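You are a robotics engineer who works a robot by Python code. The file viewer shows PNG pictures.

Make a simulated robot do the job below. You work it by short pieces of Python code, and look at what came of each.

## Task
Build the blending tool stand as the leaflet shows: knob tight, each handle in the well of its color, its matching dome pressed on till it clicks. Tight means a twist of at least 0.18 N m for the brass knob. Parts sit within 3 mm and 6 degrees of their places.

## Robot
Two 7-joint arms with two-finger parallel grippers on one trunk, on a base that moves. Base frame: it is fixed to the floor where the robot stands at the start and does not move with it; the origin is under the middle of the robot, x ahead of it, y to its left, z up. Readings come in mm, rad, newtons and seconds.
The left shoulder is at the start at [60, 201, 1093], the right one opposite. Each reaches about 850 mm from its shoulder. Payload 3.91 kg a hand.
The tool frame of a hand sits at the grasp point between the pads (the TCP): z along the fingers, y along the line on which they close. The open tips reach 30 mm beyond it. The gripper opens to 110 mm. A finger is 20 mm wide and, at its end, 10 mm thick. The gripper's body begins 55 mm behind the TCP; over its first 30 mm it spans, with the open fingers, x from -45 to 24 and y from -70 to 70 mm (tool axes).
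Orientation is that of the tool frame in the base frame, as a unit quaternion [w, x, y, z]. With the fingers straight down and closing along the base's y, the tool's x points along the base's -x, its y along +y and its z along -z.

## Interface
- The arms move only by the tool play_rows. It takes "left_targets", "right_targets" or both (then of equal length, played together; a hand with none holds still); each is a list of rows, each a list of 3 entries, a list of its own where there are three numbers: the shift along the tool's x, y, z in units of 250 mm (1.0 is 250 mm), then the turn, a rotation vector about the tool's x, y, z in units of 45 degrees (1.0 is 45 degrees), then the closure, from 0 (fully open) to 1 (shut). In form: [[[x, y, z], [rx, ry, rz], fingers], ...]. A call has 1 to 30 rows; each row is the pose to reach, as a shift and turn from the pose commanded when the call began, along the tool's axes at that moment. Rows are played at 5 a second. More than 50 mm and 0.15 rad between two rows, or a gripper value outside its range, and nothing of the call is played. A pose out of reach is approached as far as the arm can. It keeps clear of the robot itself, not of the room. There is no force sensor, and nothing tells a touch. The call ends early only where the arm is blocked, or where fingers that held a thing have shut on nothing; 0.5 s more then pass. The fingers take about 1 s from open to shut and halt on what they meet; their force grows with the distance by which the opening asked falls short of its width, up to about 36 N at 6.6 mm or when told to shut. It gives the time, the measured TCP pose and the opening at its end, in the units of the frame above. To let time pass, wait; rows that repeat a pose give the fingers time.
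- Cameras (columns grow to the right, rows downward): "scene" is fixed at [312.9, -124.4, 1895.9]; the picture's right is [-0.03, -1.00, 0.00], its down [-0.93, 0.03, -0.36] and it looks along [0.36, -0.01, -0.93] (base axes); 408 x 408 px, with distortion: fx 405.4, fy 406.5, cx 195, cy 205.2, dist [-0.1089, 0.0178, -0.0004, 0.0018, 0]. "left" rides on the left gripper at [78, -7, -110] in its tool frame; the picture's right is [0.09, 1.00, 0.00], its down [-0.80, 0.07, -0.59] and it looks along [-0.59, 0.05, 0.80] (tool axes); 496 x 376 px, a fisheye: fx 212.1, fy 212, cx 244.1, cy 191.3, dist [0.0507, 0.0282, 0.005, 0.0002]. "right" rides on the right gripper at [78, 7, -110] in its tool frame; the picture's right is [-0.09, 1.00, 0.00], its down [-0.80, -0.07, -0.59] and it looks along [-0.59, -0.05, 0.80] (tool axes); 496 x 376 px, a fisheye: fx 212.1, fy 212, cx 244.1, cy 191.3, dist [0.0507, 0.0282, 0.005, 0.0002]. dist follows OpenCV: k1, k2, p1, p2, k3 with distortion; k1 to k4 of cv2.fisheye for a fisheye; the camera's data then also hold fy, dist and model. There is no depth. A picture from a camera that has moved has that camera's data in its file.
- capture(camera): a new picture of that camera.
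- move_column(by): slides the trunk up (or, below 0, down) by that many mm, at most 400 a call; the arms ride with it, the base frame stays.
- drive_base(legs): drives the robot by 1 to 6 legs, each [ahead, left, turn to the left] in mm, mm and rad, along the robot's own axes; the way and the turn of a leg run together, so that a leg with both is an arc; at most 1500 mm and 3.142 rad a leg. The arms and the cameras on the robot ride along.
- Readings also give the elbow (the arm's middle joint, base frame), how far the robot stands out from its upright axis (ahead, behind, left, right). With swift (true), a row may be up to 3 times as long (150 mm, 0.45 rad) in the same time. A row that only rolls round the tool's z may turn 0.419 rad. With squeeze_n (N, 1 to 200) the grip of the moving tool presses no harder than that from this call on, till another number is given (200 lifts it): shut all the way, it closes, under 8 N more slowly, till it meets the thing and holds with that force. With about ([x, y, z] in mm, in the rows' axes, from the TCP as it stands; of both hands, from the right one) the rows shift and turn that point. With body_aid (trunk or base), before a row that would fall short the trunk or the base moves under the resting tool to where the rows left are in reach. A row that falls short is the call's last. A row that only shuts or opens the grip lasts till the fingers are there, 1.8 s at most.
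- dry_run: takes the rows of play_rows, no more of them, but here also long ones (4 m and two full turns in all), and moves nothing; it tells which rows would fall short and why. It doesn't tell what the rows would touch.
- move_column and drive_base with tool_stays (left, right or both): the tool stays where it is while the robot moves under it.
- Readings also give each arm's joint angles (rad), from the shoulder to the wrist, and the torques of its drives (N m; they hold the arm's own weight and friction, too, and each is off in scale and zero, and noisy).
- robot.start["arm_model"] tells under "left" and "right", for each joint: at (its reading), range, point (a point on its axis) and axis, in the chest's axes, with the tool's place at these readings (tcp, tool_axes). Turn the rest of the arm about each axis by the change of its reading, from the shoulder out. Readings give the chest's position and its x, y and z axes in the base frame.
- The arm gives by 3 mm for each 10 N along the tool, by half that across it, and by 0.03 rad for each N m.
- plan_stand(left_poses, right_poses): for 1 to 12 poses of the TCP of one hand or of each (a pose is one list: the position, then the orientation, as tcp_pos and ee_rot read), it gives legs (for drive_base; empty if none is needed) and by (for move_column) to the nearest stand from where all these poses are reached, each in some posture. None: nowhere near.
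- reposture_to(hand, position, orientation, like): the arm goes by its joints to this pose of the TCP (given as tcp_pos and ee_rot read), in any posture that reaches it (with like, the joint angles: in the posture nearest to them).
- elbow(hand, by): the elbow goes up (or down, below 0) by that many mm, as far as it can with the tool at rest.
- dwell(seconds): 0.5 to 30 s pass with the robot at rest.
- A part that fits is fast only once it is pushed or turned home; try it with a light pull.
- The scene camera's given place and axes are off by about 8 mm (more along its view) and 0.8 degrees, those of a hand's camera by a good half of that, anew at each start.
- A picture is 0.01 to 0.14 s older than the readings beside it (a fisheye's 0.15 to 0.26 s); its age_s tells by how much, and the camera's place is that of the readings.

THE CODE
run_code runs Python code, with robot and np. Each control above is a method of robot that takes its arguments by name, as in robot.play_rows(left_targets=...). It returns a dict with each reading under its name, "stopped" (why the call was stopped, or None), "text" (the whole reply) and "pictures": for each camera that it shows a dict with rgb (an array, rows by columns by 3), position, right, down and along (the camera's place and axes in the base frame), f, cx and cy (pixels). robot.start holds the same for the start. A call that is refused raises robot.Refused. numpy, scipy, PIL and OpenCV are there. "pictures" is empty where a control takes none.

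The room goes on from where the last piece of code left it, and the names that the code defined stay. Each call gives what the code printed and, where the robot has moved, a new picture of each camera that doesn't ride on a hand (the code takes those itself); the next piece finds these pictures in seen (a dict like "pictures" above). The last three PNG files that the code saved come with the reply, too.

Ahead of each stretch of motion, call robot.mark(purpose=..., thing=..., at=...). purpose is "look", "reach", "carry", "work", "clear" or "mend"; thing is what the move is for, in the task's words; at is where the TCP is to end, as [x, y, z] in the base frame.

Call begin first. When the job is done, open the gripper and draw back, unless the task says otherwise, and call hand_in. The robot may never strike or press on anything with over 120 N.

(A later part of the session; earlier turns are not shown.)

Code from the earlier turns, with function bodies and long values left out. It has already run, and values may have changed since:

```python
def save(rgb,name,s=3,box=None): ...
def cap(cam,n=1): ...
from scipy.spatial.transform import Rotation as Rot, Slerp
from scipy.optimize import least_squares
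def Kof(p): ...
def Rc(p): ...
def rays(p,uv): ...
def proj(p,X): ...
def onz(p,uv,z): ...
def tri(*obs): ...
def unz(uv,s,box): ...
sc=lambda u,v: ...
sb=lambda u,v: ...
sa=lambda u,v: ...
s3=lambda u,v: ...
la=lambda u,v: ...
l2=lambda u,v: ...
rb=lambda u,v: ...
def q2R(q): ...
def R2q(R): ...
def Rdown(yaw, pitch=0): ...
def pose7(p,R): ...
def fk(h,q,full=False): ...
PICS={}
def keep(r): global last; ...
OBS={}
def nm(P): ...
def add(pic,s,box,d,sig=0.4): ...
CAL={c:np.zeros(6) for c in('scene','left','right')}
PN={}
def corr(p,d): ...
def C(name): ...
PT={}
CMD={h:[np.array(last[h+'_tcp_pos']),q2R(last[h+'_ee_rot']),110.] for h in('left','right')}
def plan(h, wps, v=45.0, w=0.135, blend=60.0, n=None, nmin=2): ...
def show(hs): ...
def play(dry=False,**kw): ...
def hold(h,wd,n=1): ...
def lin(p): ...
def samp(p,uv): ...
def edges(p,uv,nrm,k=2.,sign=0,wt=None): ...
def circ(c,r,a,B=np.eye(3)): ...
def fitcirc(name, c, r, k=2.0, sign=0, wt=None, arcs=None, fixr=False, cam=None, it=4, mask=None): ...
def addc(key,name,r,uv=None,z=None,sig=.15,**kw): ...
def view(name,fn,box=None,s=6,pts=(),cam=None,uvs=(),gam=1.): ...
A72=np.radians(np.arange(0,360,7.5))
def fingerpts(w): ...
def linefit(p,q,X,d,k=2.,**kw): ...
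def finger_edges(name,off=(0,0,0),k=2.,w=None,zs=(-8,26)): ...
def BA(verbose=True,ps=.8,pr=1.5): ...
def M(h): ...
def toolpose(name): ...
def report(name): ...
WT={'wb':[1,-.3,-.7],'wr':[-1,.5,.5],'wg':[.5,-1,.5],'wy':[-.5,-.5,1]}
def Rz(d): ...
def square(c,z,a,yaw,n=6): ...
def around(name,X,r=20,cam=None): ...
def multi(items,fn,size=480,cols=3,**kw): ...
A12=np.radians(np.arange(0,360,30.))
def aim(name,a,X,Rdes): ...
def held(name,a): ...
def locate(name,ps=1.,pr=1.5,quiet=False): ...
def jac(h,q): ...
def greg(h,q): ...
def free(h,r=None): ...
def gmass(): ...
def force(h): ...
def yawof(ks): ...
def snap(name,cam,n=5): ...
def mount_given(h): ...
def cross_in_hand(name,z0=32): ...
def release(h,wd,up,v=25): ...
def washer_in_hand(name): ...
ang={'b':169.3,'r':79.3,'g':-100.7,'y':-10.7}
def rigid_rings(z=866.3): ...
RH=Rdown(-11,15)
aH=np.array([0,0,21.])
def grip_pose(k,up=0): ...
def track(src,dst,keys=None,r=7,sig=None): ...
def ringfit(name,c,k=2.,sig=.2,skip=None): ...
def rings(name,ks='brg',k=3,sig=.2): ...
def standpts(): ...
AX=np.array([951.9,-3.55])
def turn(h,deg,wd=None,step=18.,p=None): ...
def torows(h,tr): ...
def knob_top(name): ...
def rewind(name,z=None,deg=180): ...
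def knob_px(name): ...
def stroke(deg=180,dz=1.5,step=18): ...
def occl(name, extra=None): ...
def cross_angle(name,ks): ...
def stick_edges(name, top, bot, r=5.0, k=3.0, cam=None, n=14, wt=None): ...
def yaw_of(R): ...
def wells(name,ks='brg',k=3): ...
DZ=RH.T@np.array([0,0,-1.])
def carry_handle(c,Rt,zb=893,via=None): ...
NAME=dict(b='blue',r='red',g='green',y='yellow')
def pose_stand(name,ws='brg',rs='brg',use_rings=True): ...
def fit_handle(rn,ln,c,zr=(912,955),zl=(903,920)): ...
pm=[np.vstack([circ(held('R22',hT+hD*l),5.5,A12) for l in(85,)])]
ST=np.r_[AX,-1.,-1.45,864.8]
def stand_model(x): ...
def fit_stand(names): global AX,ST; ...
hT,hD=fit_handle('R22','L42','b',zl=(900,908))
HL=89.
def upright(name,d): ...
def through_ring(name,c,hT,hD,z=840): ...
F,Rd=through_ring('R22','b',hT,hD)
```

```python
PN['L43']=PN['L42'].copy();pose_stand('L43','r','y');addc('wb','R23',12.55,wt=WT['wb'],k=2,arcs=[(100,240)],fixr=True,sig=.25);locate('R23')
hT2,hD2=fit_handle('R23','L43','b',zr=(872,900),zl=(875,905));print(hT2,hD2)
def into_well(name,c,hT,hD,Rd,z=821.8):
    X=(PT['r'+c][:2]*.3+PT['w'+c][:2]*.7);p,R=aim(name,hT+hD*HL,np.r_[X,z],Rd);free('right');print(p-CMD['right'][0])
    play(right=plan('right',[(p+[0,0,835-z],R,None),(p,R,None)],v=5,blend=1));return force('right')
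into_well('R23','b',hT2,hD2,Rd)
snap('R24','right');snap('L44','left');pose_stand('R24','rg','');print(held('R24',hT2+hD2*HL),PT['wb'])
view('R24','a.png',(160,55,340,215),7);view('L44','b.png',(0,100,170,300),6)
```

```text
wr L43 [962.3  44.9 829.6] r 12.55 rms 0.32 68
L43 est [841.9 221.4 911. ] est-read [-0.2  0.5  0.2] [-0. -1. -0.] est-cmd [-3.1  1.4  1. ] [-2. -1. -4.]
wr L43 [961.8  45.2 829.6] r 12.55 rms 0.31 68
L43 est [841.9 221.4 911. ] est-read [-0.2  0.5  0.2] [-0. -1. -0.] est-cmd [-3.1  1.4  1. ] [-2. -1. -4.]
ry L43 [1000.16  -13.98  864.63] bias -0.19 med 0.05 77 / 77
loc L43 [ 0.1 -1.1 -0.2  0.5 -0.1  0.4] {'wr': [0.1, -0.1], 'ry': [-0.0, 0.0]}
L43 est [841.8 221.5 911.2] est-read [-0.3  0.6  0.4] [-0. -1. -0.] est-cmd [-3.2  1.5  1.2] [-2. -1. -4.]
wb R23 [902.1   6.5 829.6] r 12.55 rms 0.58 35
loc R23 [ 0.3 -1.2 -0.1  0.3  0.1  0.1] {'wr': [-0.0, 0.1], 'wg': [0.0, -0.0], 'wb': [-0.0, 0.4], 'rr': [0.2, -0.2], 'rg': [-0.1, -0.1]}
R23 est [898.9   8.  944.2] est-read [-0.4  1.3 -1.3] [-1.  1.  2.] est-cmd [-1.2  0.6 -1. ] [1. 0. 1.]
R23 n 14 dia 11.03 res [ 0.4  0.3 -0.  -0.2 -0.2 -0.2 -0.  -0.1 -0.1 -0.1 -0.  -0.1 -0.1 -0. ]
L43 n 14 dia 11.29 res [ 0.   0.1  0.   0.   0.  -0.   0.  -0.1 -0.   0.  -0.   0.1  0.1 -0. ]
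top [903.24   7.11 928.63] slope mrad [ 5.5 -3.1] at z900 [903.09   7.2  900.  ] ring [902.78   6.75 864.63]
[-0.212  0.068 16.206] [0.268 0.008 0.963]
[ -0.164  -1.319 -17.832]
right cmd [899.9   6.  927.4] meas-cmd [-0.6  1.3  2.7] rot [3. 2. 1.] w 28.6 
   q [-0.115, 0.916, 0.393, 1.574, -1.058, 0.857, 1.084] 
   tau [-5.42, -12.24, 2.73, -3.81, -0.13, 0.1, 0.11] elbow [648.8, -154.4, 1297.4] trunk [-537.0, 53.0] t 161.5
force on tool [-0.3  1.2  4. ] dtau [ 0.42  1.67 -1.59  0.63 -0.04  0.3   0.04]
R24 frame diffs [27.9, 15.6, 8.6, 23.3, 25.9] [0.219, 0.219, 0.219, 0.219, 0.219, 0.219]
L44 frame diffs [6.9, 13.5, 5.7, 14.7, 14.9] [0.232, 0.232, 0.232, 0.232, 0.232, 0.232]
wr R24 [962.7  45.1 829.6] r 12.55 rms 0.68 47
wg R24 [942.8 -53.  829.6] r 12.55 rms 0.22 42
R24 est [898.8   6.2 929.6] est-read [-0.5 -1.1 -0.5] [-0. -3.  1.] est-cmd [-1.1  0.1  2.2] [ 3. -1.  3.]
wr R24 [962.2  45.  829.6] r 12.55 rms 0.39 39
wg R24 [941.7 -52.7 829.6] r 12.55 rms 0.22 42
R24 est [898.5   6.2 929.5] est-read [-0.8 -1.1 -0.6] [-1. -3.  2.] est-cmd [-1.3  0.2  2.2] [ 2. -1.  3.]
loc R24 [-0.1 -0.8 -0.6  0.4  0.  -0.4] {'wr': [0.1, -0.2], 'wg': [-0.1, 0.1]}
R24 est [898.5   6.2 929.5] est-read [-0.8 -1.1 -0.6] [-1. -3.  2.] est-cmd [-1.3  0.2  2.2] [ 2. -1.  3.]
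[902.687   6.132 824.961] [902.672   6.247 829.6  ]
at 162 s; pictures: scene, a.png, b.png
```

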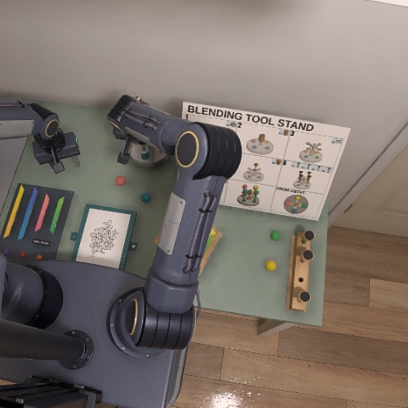

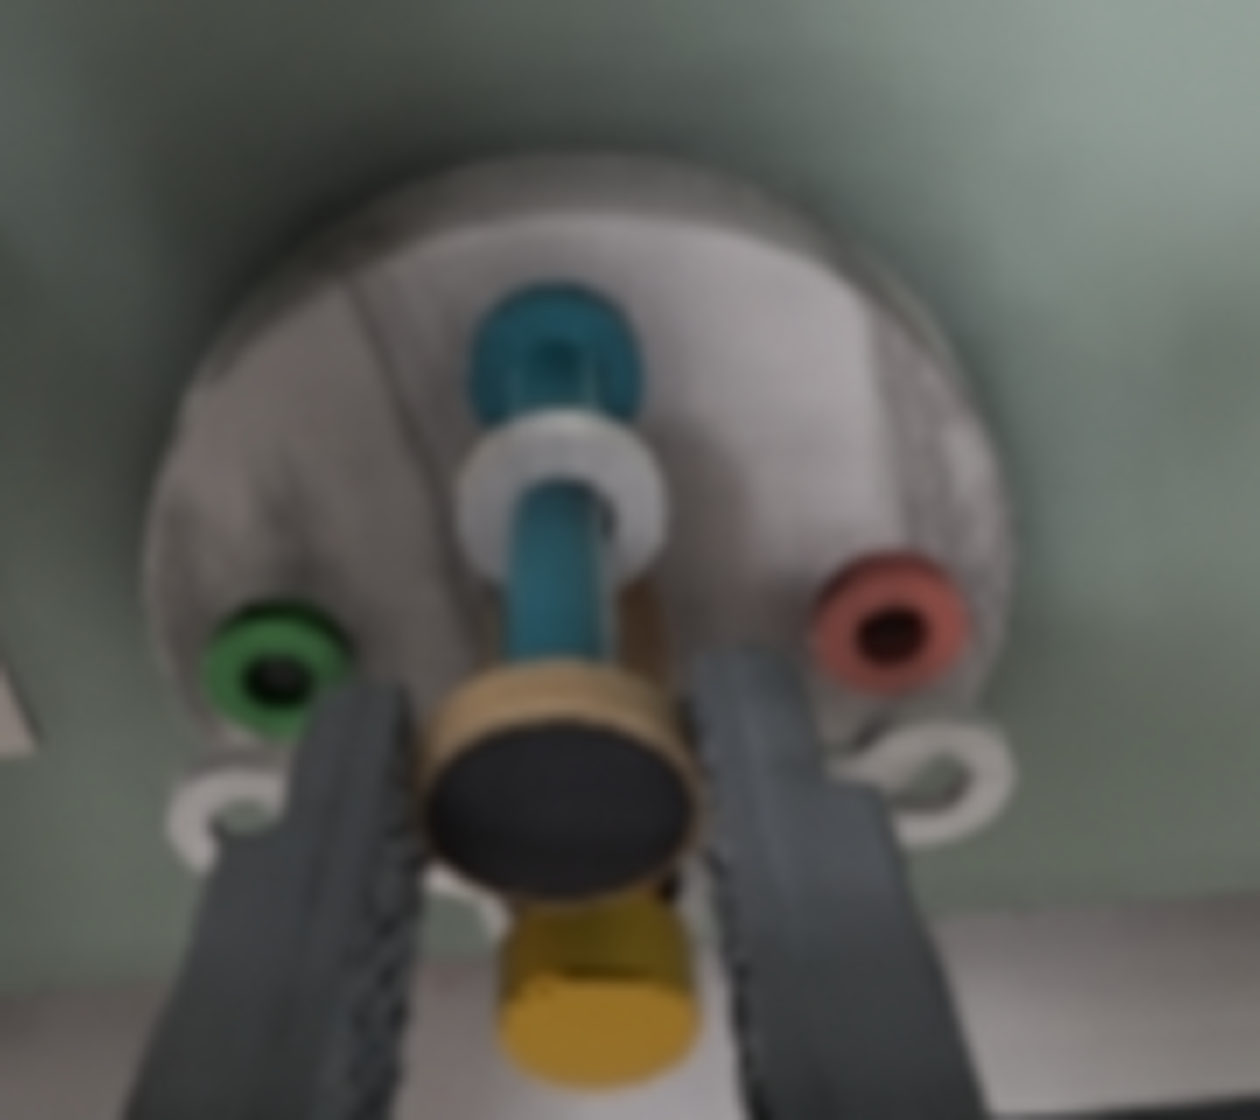

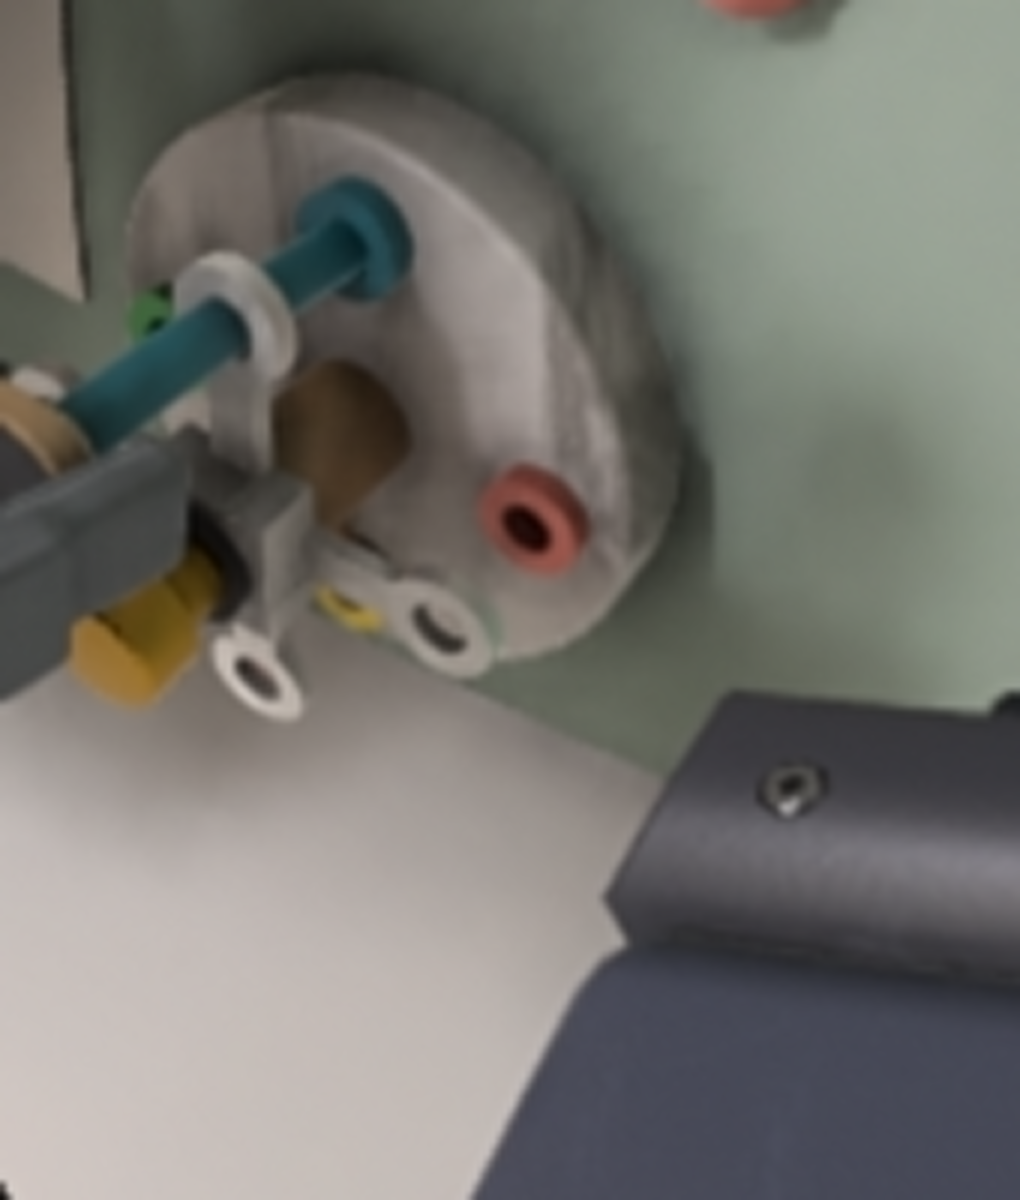

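```python
from scipy.spatial import cKDTree
def boxpts(lo,hi,s=8):
    g=[np.linspace(a,b,max(2,int((b-a)/s)+1)) for a,b in zip(lo,hi)];P=np.stack(np.meshgrid(*g,indexing='ij'),-1).reshape(-1,3)
    return P[(np.isclose(P,lo)|np.isclose(P,hi)).any(1)]
BODY=np.vstack([boxpts((-45,-78,-125),(30,78,-55)),boxpts((60,-25,-150),(108,25,-95)),boxpts((-11,-40,-55),(11,40,30))]+[circ((0,0,z),52,A72) for z in np.arange(-255,-120,10)])
def quad(a,b,c,d,n=60):
    u,v=np.meshgrid(np.linspace(0,1,n),np.linspace(0,1,n));u=u.reshape(-1,1);v=v.reshape(-1,1);a,b,c,d=map(np.array,(a,b,c,d));return (a*(1-u)+b*u)*(1-v)+(d*(1-u)+c*u)*v
OBST={'leaf':cKDTree(quad(PT['leafBL'],PT['leafBR'],PT['leafTR'],PT['leafTL'])),'easel':cKDTree(quad((530,-140,800),(655,-222,800),PT['easelT'],PT['easelL']))}
NN=np.array([.9826,-.1857,0])
def clear(h,tr):
    o='left' if h=='right' else 'right';T={**OBST,'other':cKDTree(BODY@CMD[o][1].T+CMD[o][0])};P=np.vstack([BODY@R.T+p for p,R,_ in tr])
    d={k:round(float(t.query(P)[0].min())) for k,t in T.items()};d['wall']=round(float(1050-(P@NN).max()));print('clearance',d);return min(d.values())
for c,y,pt in(('g',-100,15),('g',-85,15),('g',-70,15),('g',-85,20),('y',-11,15),('y',-25,15),('r',-11,15)):
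    R=Rdown(y,pt);print(c,y,pt,end=' ');clear('right',[(np.r_[PT['w'+c][:2],z]-R@aH,R,0) for z in np.arange(905,1050,10)])
def fetch_handle(c,name,via=None):
    p0=CMD['right'][0].copy();g=grip_pose(c+'h')-[-1.4,0,1];y0=yaw_of(CMD['right'][1])
    robot.mark(purpose='reach',thing=NAME[c]+' handle',at=g.round().tolist())
    tr=plan('right',[(np.r_[p0[:2],1040],None,None),(via or (770,-145,1048),Rdown(-11+(y0+11)*.4,15),None),(g+[0,0,105],RH,None),(g+[0,0,40],RH,None)],blend=[45,80,45],v=[40,45,45,25])
    assert clear('right',tr)>12
    play(right=tr);free('right');snap(name,'right')
    for k in RACK: addc(k+'h',name,13,sign=1,k=3) if 8<proj(C(name),PT[k+'h'])[0][1]-25<185 else None
    locate(name,ps=1.5)
    p,R=aim(name,aH,PT[c+'h']+[0,0,-4],RH);p[2]=g[2];tr=plan('right',[(p,R,42)],v=22);tr+=[(p,R,0)]
    play(right=tr,squeeze_n=20);force('right');RACK.remove(c)
def let_go(thing,name,up=42):
    robot.mark(purpose='clear',thing=thing,at=(CMD['right'][0]+[0,0,up]).round().tolist())
    play(right=release('right',48,[0,0,up],v=20));free('right');snap('R'+name,'right');snap('L'+name,'left')
RACK=['y','r','g']
let_go('blue handle','50')
fetch_handle('g','R51');snap('R52','right')
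view('R50','a.png',(160,55,340,215),7);view('L50','b.png',(0,100,170,300),6);save(PICS['R52']['rgb'],'c.png',3)
```

```text
g -100 15 clearance {'leaf': 37, 'easel': 155, 'other': 68, 'wall': 37}
g -85 15 clearance {'leaf': 22, 'easel': 154, 'other': 60, 'wall': 33}
g -70 15 clearance {'leaf': 5, 'easel': 156, 'other': 61, 'wall': 36}
g -85 20 clearance {'leaf': 29, 'easel': 156, 'other': 49, 'wall': 35}
y -11 15 clearance {'leaf': 33, 'easel': 179, 'other': 91, 'wall': 40}
y -25 15 clearance {'leaf': 43, 'easel': 204, 'other': 74, 'wall': 22}
r -11 15 clearance {'leaf': 83, 'easel': 195, 'other': 22, 'wall': 89}
right cmd [899.9   6.  969.4] meas-cmd [-0.2  1.   0.7] rot [3. 2. 1.] w 47.3 
   q [-0.124, 0.852, 0.428, 1.552, -0.99, 0.935, 1.025] 
   tau [-6.25, -14.52, 4.21, -4.36, 0.01, -0.05, 0.11] elbow [632.0, -158.5, 1310.6] trunk [-537.0, 53.0] t 163.6
R50 frame diffs [24.4, 7.8, 14.7, 13.2, 4.0] [0.213, 0.213, 0.213, 0.213, 0.213, 0.213]
L50 frame diffs [5.2, 6.1, 3.6, 3.1, 4.4] [0.226, 0.226, 0.226, 0.226, 0.226, 0.226]
clearance {'leaf': 32, 'easel': 57, 'other': 52, 'wall': 138}
right cmd [ 619.2 -436.5  946.1] meas-cmd [-0.7  0.5  0.5] rot [-1. -2.  2.] w 47.3 
   q [1.105, 0.318, 0.281, 1.813, -0.19, 0.592, -0.773] 
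   tau [-2.18, -12.68, 2.4, -4.34, 0.24, -0.11, 0.04] elbow [404.0, -268.1, 1361.6] trunk [-537.0, 53.0] t 168.2
R51 frame diffs [28.1, 42.5, 19.7, 33.4, 33.7] [0.233, 0.233, 0.233, 0.233, 0.233, 0.233]
rh R51 [ 571.  -428.8  890.7] r 13.25 rms 0.11 72
gh R51 [ 624.  -438.8  890.8] r 13.05 rms 0.1 72
loc R51 [ 1.  -0.9 -0.5  0.1  0.1  0.1] {'rh': [0.0, -0.0], 'gh': [-0.0, 0.0]}
R51 est [ 617.3 -436.6  945.8] est-read [-1.2 -0.6 -0.8] [-2. -2. -0.] est-cmd [-1.9 -0.1 -0.3] [-3. -4.  2.]
right cmd [ 619.7 -436.4  906.1] meas-cmd [-1.2  0.6  1.3] rot [ 4. -1.  5.] w 28.4 
   q [1.093, 0.41, 0.251, 1.817, -0.223, 0.508, -0.761] 
   tau [-2.99, -12.86, 1.98, -4.02, 0.09, -0.02, 0.12] elbow [410.7, -289.7, 1341.6] trunk [-537.0, 53.0] t 170.5
force on tool [0.1 0.4 0.6] dtau [-0.69  0.37 -0.47 -0.22 -0.13  0.08  0.08]
R52 frame diffs [10.3, 4.5, 2.0, 6.6, 17.0] [0.227, 0.227, 0.227, 0.227, 0.227, 0.227]
at 171 s; pictures: scene, a.png, b.png, c.png
```

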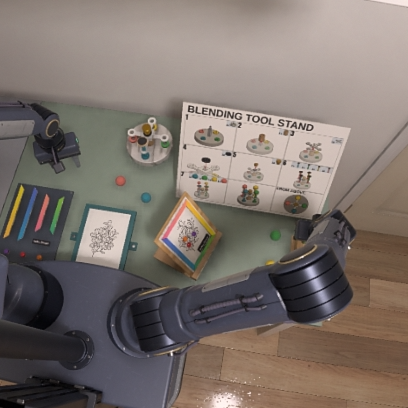

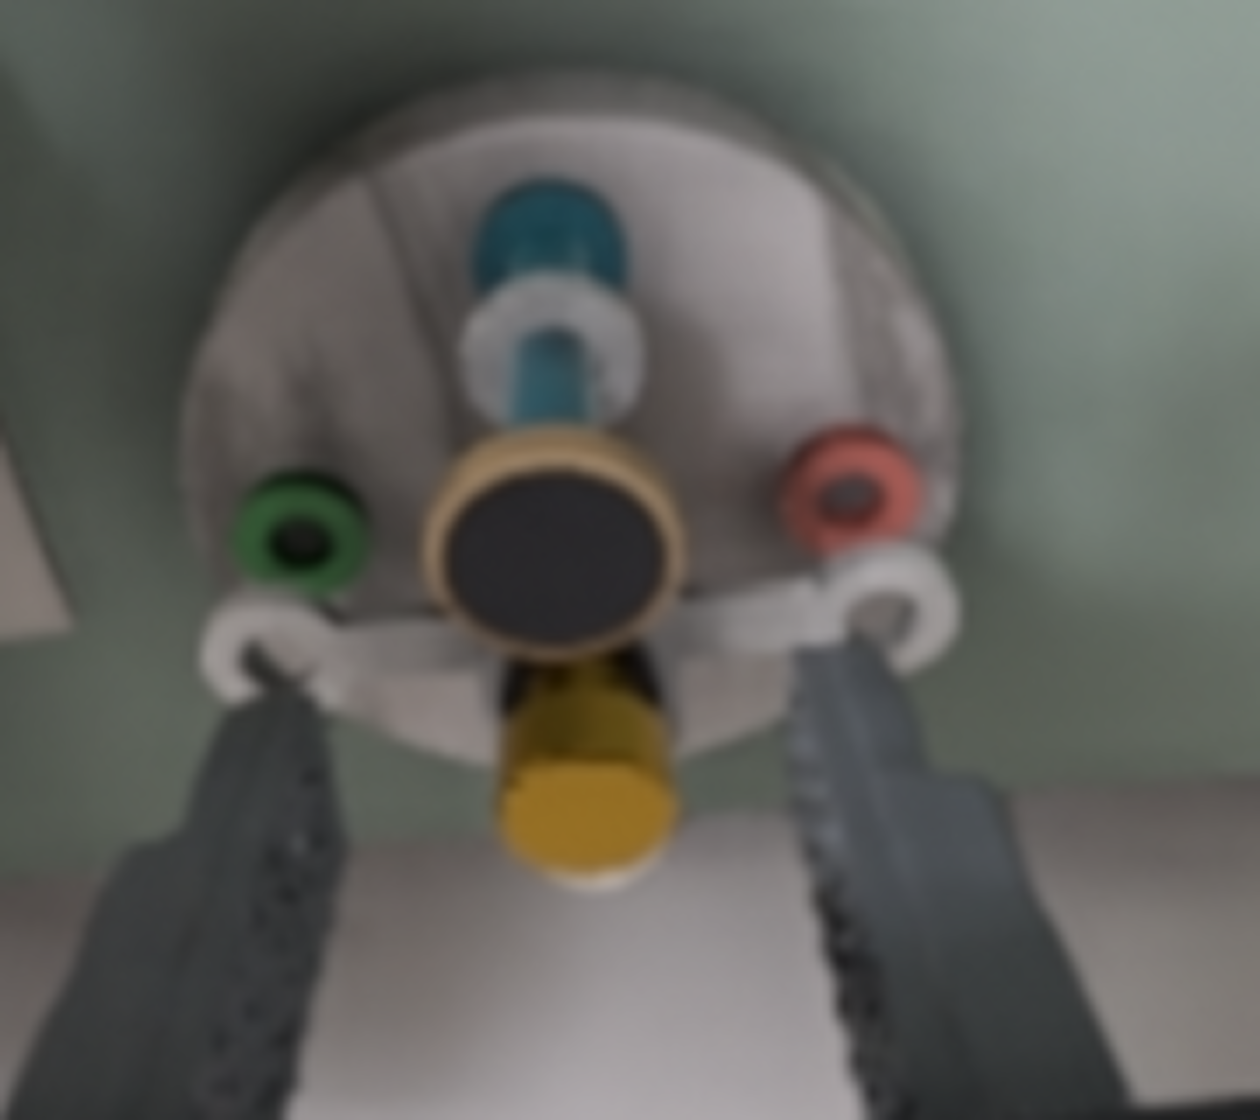

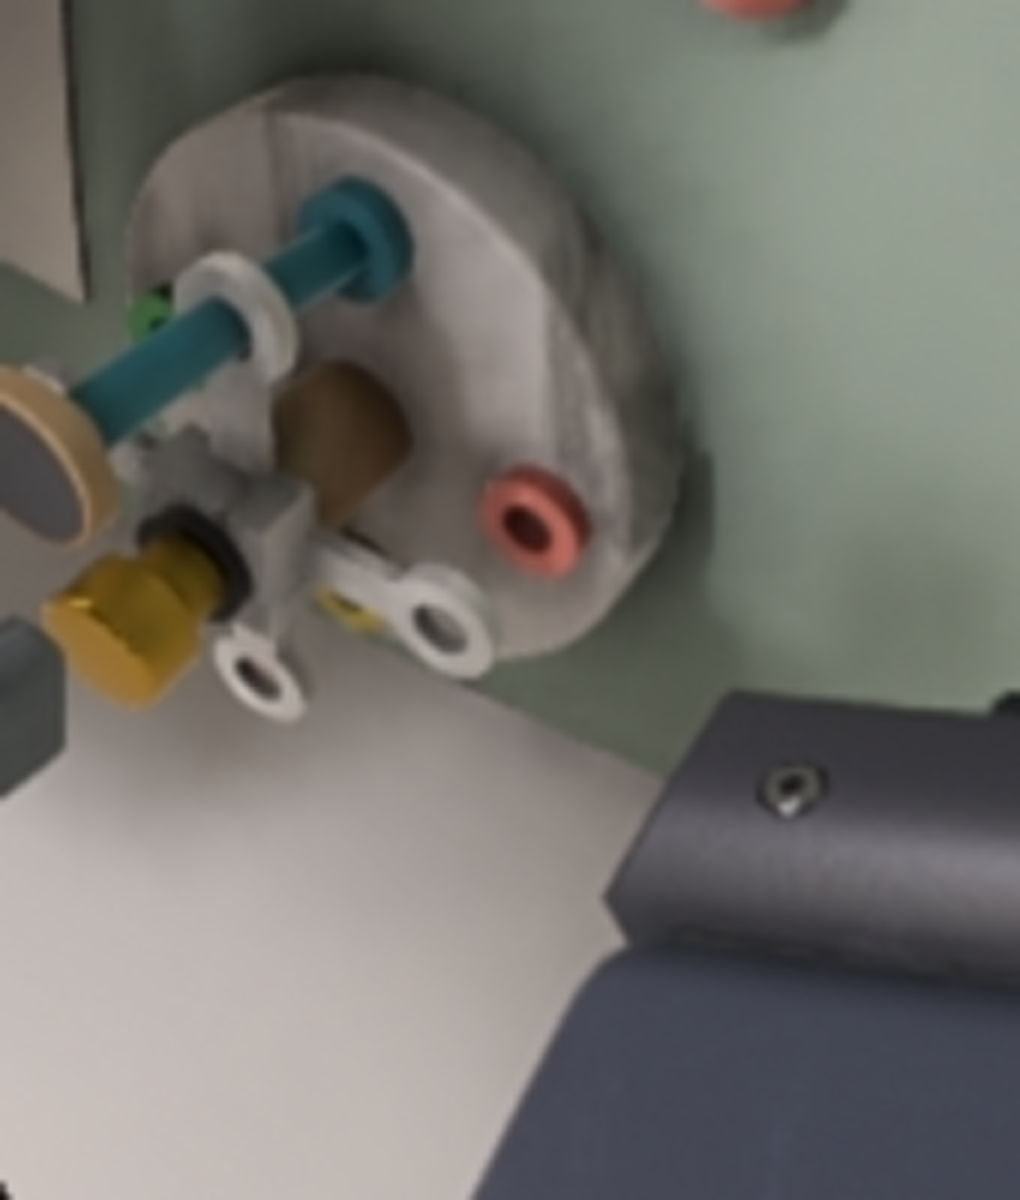

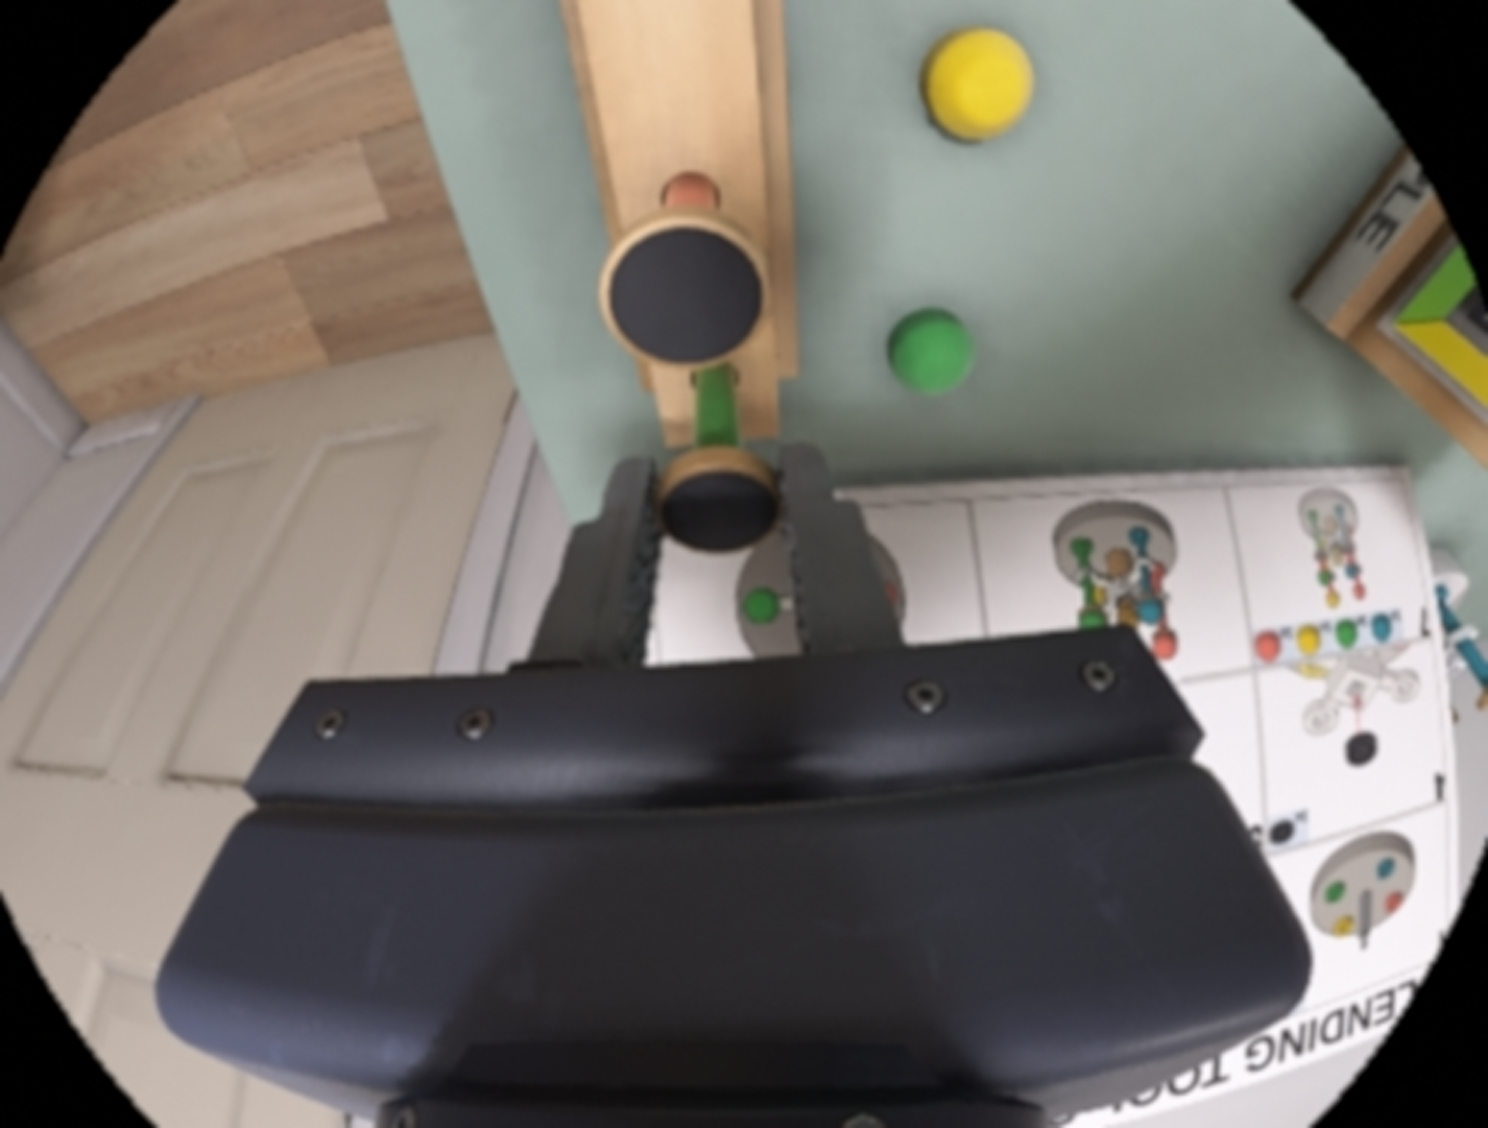

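```python
PLACED=['b']
def clear_load(tr,pts):
    P=np.vstack([pts@R.T+p for (p0,R,_),(p1,_,_) in zip(tr[:-1],tr[1:]) for p in(p0,(p0+p1)/2,p1)])
    S=np.vstack([circ(np.r_[PT['w'+c][:2],z],16,A12) for c in PLACED for z in(905,915,930)]+[circ(np.r_[AX,906],13,A12)])
    d={k:round(float(t.query(P)[0].min())) for k,t in {**OBST,'stand':cKDTree(S)}.items()};print('load clearance',d);return min(d.values())
STICK=np.array([aH+DZ*l for l in np.arange(0,90,8)])
def carry_handle(c,yaw,vias,zb=890):
    p0=CMD['right'][0].copy();R0_=CMD['right'][1];dy=yaw-yaw_of(R0_);R=Rz(dy)@R0_
    p=np.r_[PT['w'+c][:2],zb]-Rdown(yaw,15)@(aH+DZ*87)-np.array([-1.2,1.2,0])
    w=[(p0+[0,0,50],None,None),(p0+[0,0,135],None,None)]+[(v[:3],Rz(dy*v[3])@R0_,None) for v in vias]+[(np.r_[p[:2],1062],R,None),(p,R,None)]
    tr=plan('right',w,blend=[1,70]+[80]*len(vias)+[35],v=[25,45]+[45]*len(vias)+[45,25])
    assert clear('right',tr)>15 and clear_load(tr,STICK)>20
    play(right=tr,dry=True)
    robot.mark(purpose='carry',thing=NAME[c]+' handle',at=(p-[0,0,zb-824]).round().tolist())
    play(right=tr);keep(robot.dwell(seconds=.5));free('right')
carry_handle('g',-100,[(775,-150,1080,.6),(865,-45,1080,.9)])
snap('R53','right');snap('L53','left')
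save(PICS['R53']['rgb'],'a.png',3);view('L53','b.png',(0,100,170,300),6)
save(PICS['R52']['rgb'][::-1,::-1],'c.png',8,(0,376-275,160,376-150))
```

```text
clearance {'leaf': 35, 'easel': 80, 'other': 84, 'wall': 35}
load clearance {'leaf': 32, 'easel': 77, 'stand': 38}
dry 21 every row is in reach
right cmd [943.8 -48.6 997.3] meas-cmd [-1.1  0.2  0.6] rot [1. 3. 5.] w 28.4 
   q [-0.169, 1.056, 0.419, 1.007, -0.909, 1.501, 2.229] 
   tau [-6.44, -17.09, 3.19, -4.87, -0.17, 0.08, 0.11] elbow [677.4, -131.2, 1265.0] trunk [-537.0, 53.0] t 175.8
R53 frame diffs [5.7, 1.5, 3.7, 5.3, 15.1] [0.237, 0.237, 0.237, 0.237, 0.237, 0.237]
L53 frame diffs [3.4, 19.0, 17.1, 6.6, 2.7] [0.249, 0.249, 0.249, 0.249, 0.249, 0.249]
at 176 s; pictures: scene, a.png, b.png, c.png
```

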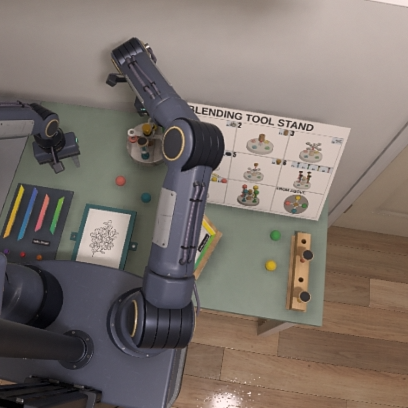

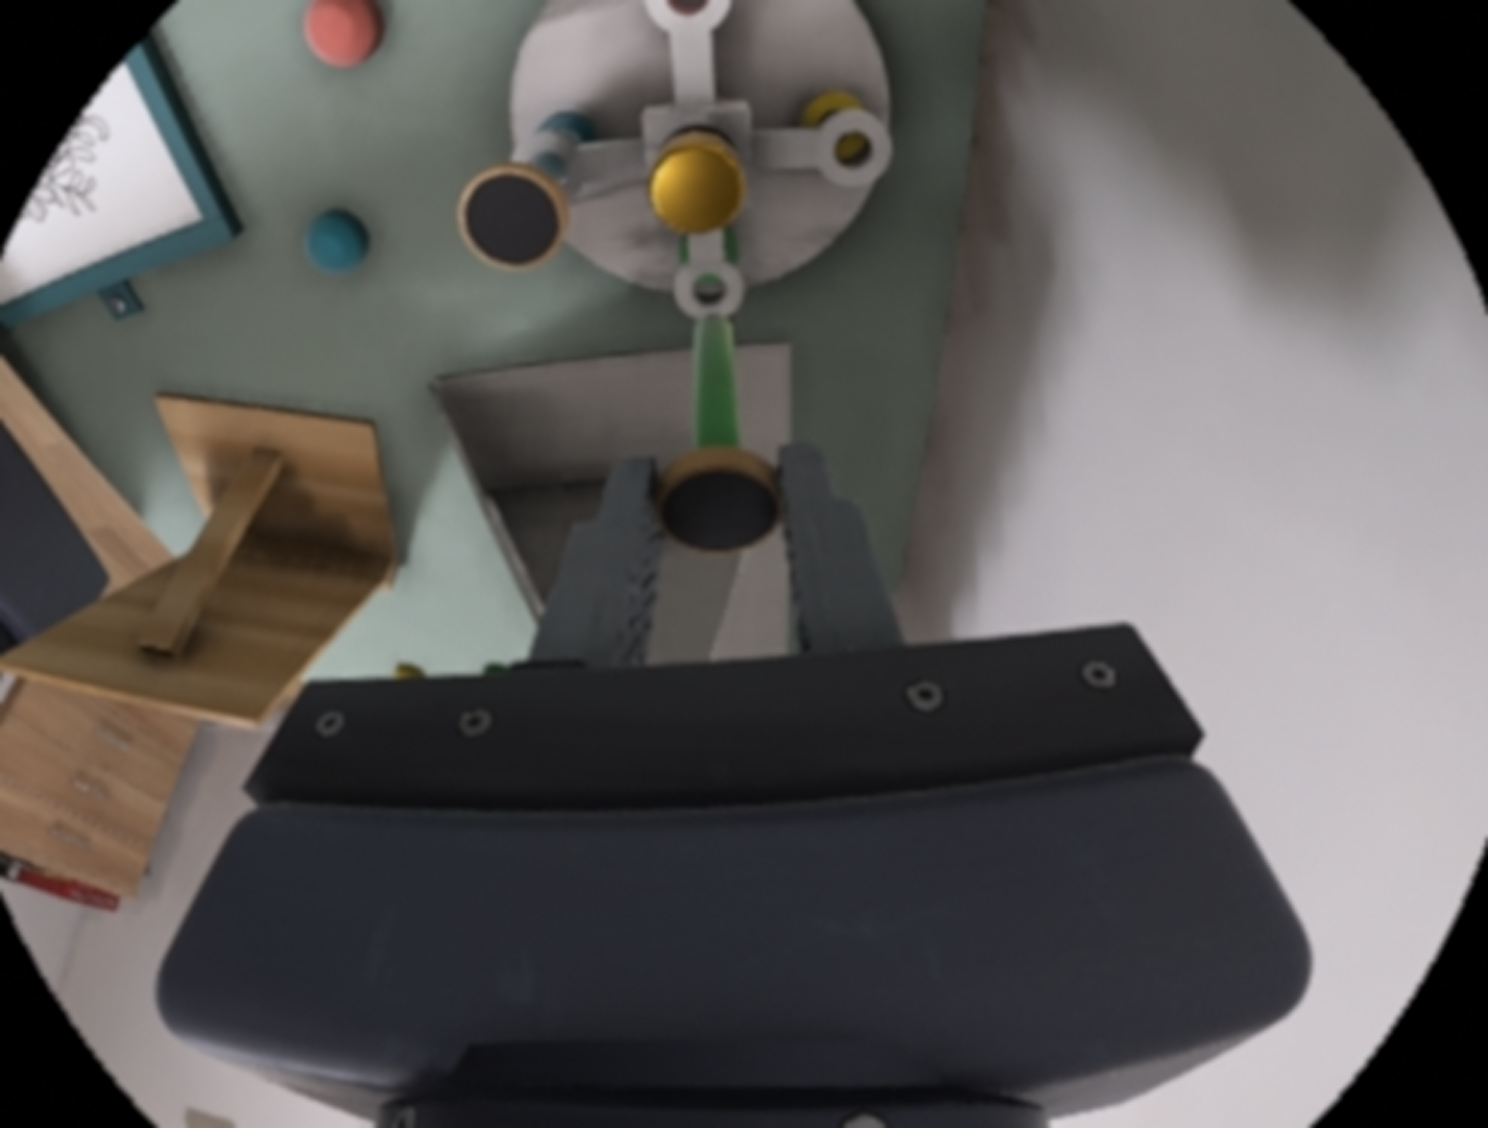

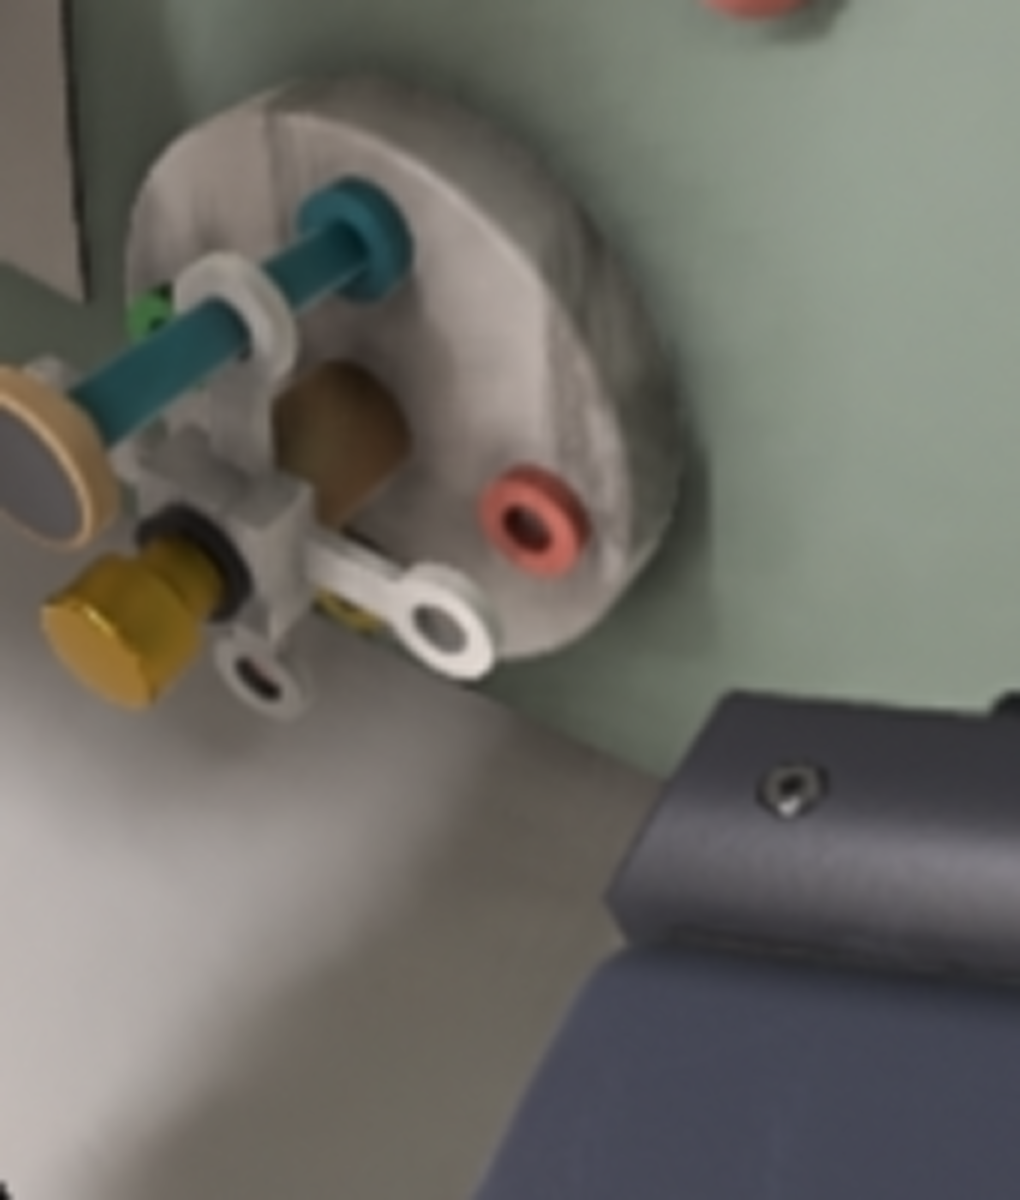

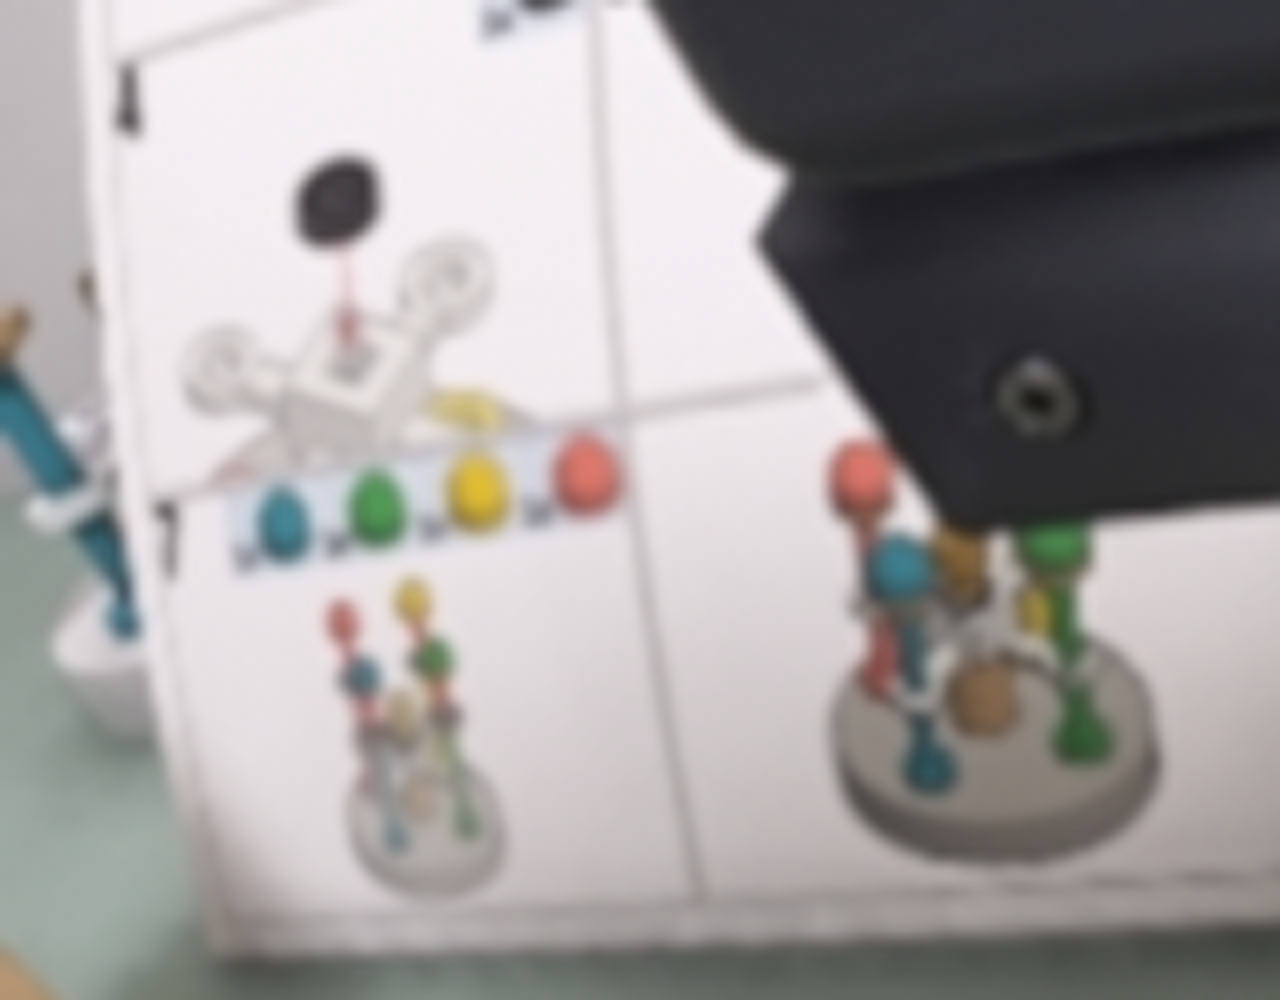

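```python
add('R53',3,(0,0),dict(foot=(791,343,.6),tab1=(119,303,.6)),.4);rings('R53','gy');locate('R53');rings('R53','gy',k=2);locate('R53')
def tip_len(name,c,hT,hD):
    # apparent length of the stick's near edge along its axis
    m=M('right');fr=np.cross(hD,[0,1,0]);fr*=np.sign(fr[0]);X=lambda l:hT+hD*l+fr*4
    uv=proj(m,X(89));n=proj(m,X(90))-uv;sc=np.linalg.norm(n);side=np.array([[-n[0,1],n[0,0]]])/sc
    U=uv+side*np.array([[-1.],[0],[1]]);e,ok,g=edges(PICS[name],U,np.repeat(n/sc,3,0),4,wt=WT['w'+c]);e2,_,g2=edges(PICS[name],U,np.repeat(n/sc,3,0),4)
    return (89+((e-U)@(n[0]/sc))/sc).round(1),(89+((e2-U)@(n[0]/sc))/sc).round(1),sc
print(tip_len('R22','b',hT,hD),tip_len('R22','b',hT2,hD2))
gT,gD=fit_handle('R53',None,'g',zr=(905,950));print(gT,gD,tip_len('R53','g',gT,gD))
m=M('right');pm=[circ(hT+hD*85,5.5,A12,RH.T)]
multi([(n_,hT+hD*l,r_,pm+[circ(hT,13.2,A12,RH.T)],m) for l,r_ in((85,16),(0,26)) for n_ in('R22','R53')],'a.png',cols=2)
```

```text
rg R53 [942.27 -51.13 864.63] bias -0.42 med 0.13 73 / 77
ry R53 [1001.45  -12.99  864.63] bias -0.41 med 0.12 72 / 74
loc R53 [-0.6  1.3  0.5 -0.4 -0.8  0.4] {'tab1': [-0.2, -0.7], 'rg': [0.0, 0.1], 'ry': [-0.0, 0.0], 'foot': [-0.2, -0.3]}
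R53 est [944.2 -48.2 997.3] est-read [ 1.3  0.2 -0.8] [-1. -0. -0.] est-cmd [0.4 0.4 0. ] [0. 3. 5.]
rg R53 [941.14 -52.53 864.63] bias -0.42 med 0.14 72 / 76
ry R53 [1000.53  -14.33  864.63] bias -0.4 med 0.13 71 / 74
loc R53 [-0.6  1.4  0.5 -0.4 -0.8  0.4] {'tab1': [-0.2, -0.7], 'rg': [0.0, 0.1], 'ry': [-0.0, 0.0], 'foot': [-0.2, -0.3]}
R53 est [944.2 -48.2 997.4] est-read [ 1.3  0.2 -0.7] [-1. -0. -0.] est-cmd [0.4 0.4 0.1] [0. 3. 5.]
(array([87.9, 87.8, 88. ]), array([88.5, 88.7, 88.7]), np.float64(0.4727154925169054)) (array([85.9, 85.9, 86. ]), array([86.6, 86.8, 86.7]), np.float64(0.4773508800945067))
R53 n 14 dia 11.8 res [-0.2  0.1  0.1 -0.1  0.  -0.   0.   0.1  0.1  0.1  0.  -0.1 -0.1  0. ]
top [943.41 -52.82 981.06] slope mrad [ 9.8 -1.9] at z900 [942.62 -52.67 900.  ] ring [941.11 -52.67 864.63]
[-0.369  0.028 16.961] [ 0.255 -0.009  0.967] (array([87.4, 87.5, 87.8]), array([95.4, 95.5, 95.9]), np.float64(0.46495017561712715))
at 176 s; pictures: a.png
```

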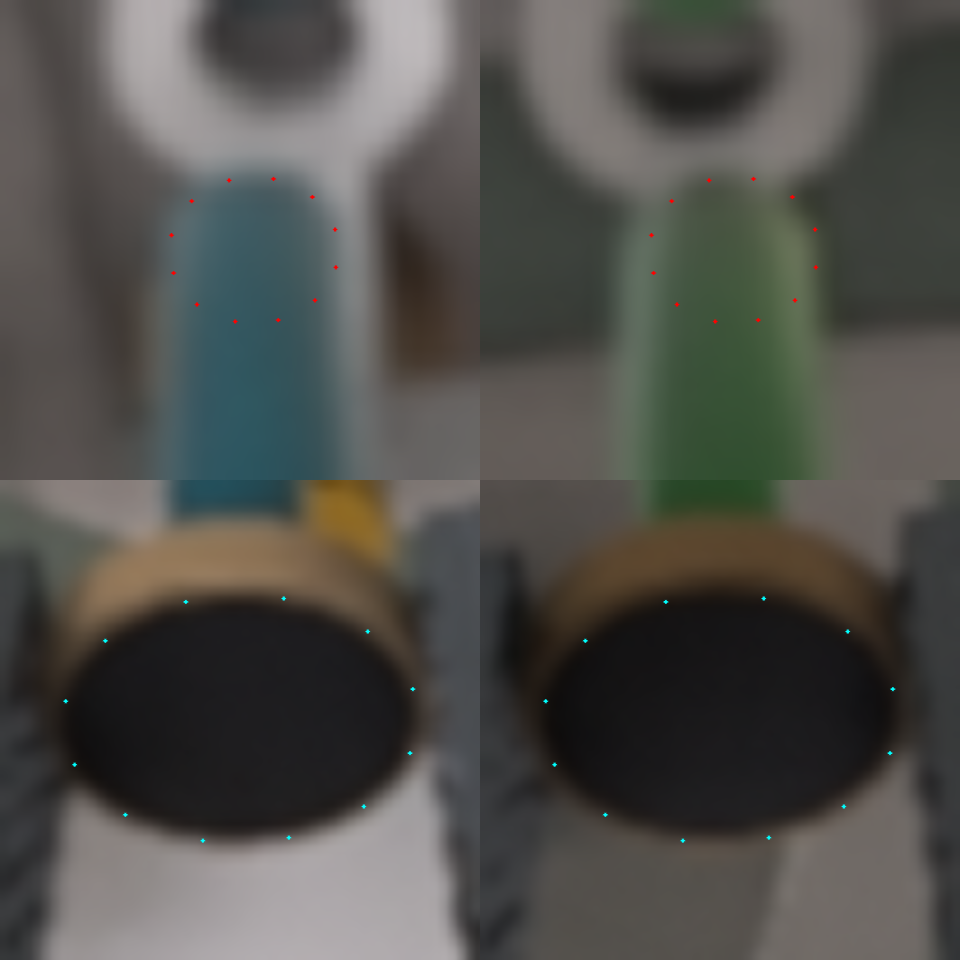

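```python
gD=gD+[0.002,.002,0];gD/=np.linalg.norm(gD)
F,Rd=through_ring('R53','g',gT,gD)
snap('R54','right');snap('L54','left');rings('R54','gy');locate('R54');print(held('R54',gT+gD*HL),PT['wg'])
view('R54','a.png',(140,15,340,205),6);view('L54','b.png',(0,100,170,300),6)
```

```text
right cmd [941.5 -48.5 945.2] meas-cmd [-0.1  0.4  1.4] rot [4. 5. 3.] w 28.4 
   q [-0.147, 1.107, 0.38, 1.073, -0.929, 1.384, 2.278] 
   tau [-6.35, -16.2, 3.16, -4.51, -0.16, 0.09, 0.05] elbow [684.3, -133.4, 1251.5] trunk [-537.0, 53.0] t 178.3
force on tool [-0.3  0.5  1.1] dtau [ 0.54  0.2  -0.33  0.13 -0.04 -0.08 -0.03]
R54 frame diffs [14.8, 15.1, 13.8, 16.4, 15.6] [0.238, 0.238, 0.238, 0.238, 0.238, 0.238]
L54 frame diffs [1.5, 6.4, 12.5, 17.8, 5.3] [0.25, 0.25, 0.25, 0.25, 0.25, 0.25]
rg R54 [942.69 -50.58 864.63] bias -0.31 med 0.11 54 / 76
ry R54 [1001.18  -12.77  864.63] bias -0.41 med 0.09 73 / 74
loc R54 [-0.8  2.2 -0.5 -0.4 -0.4  0. ] {'rg': [-0.1, 0.1], 'ry': [0.1, -0.0]}
R54 est [941.3 -48.7 946. ] est-read [-0.1 -0.6 -0.6] [-1. -2.  2.] est-cmd [-0.2 -0.2  0.8] [3. 3. 5.]
[940.669 -53.018 840.708] [941.607 -52.78  829.6  ]
at 178 s; pictures: scene, a.png, b.png
```

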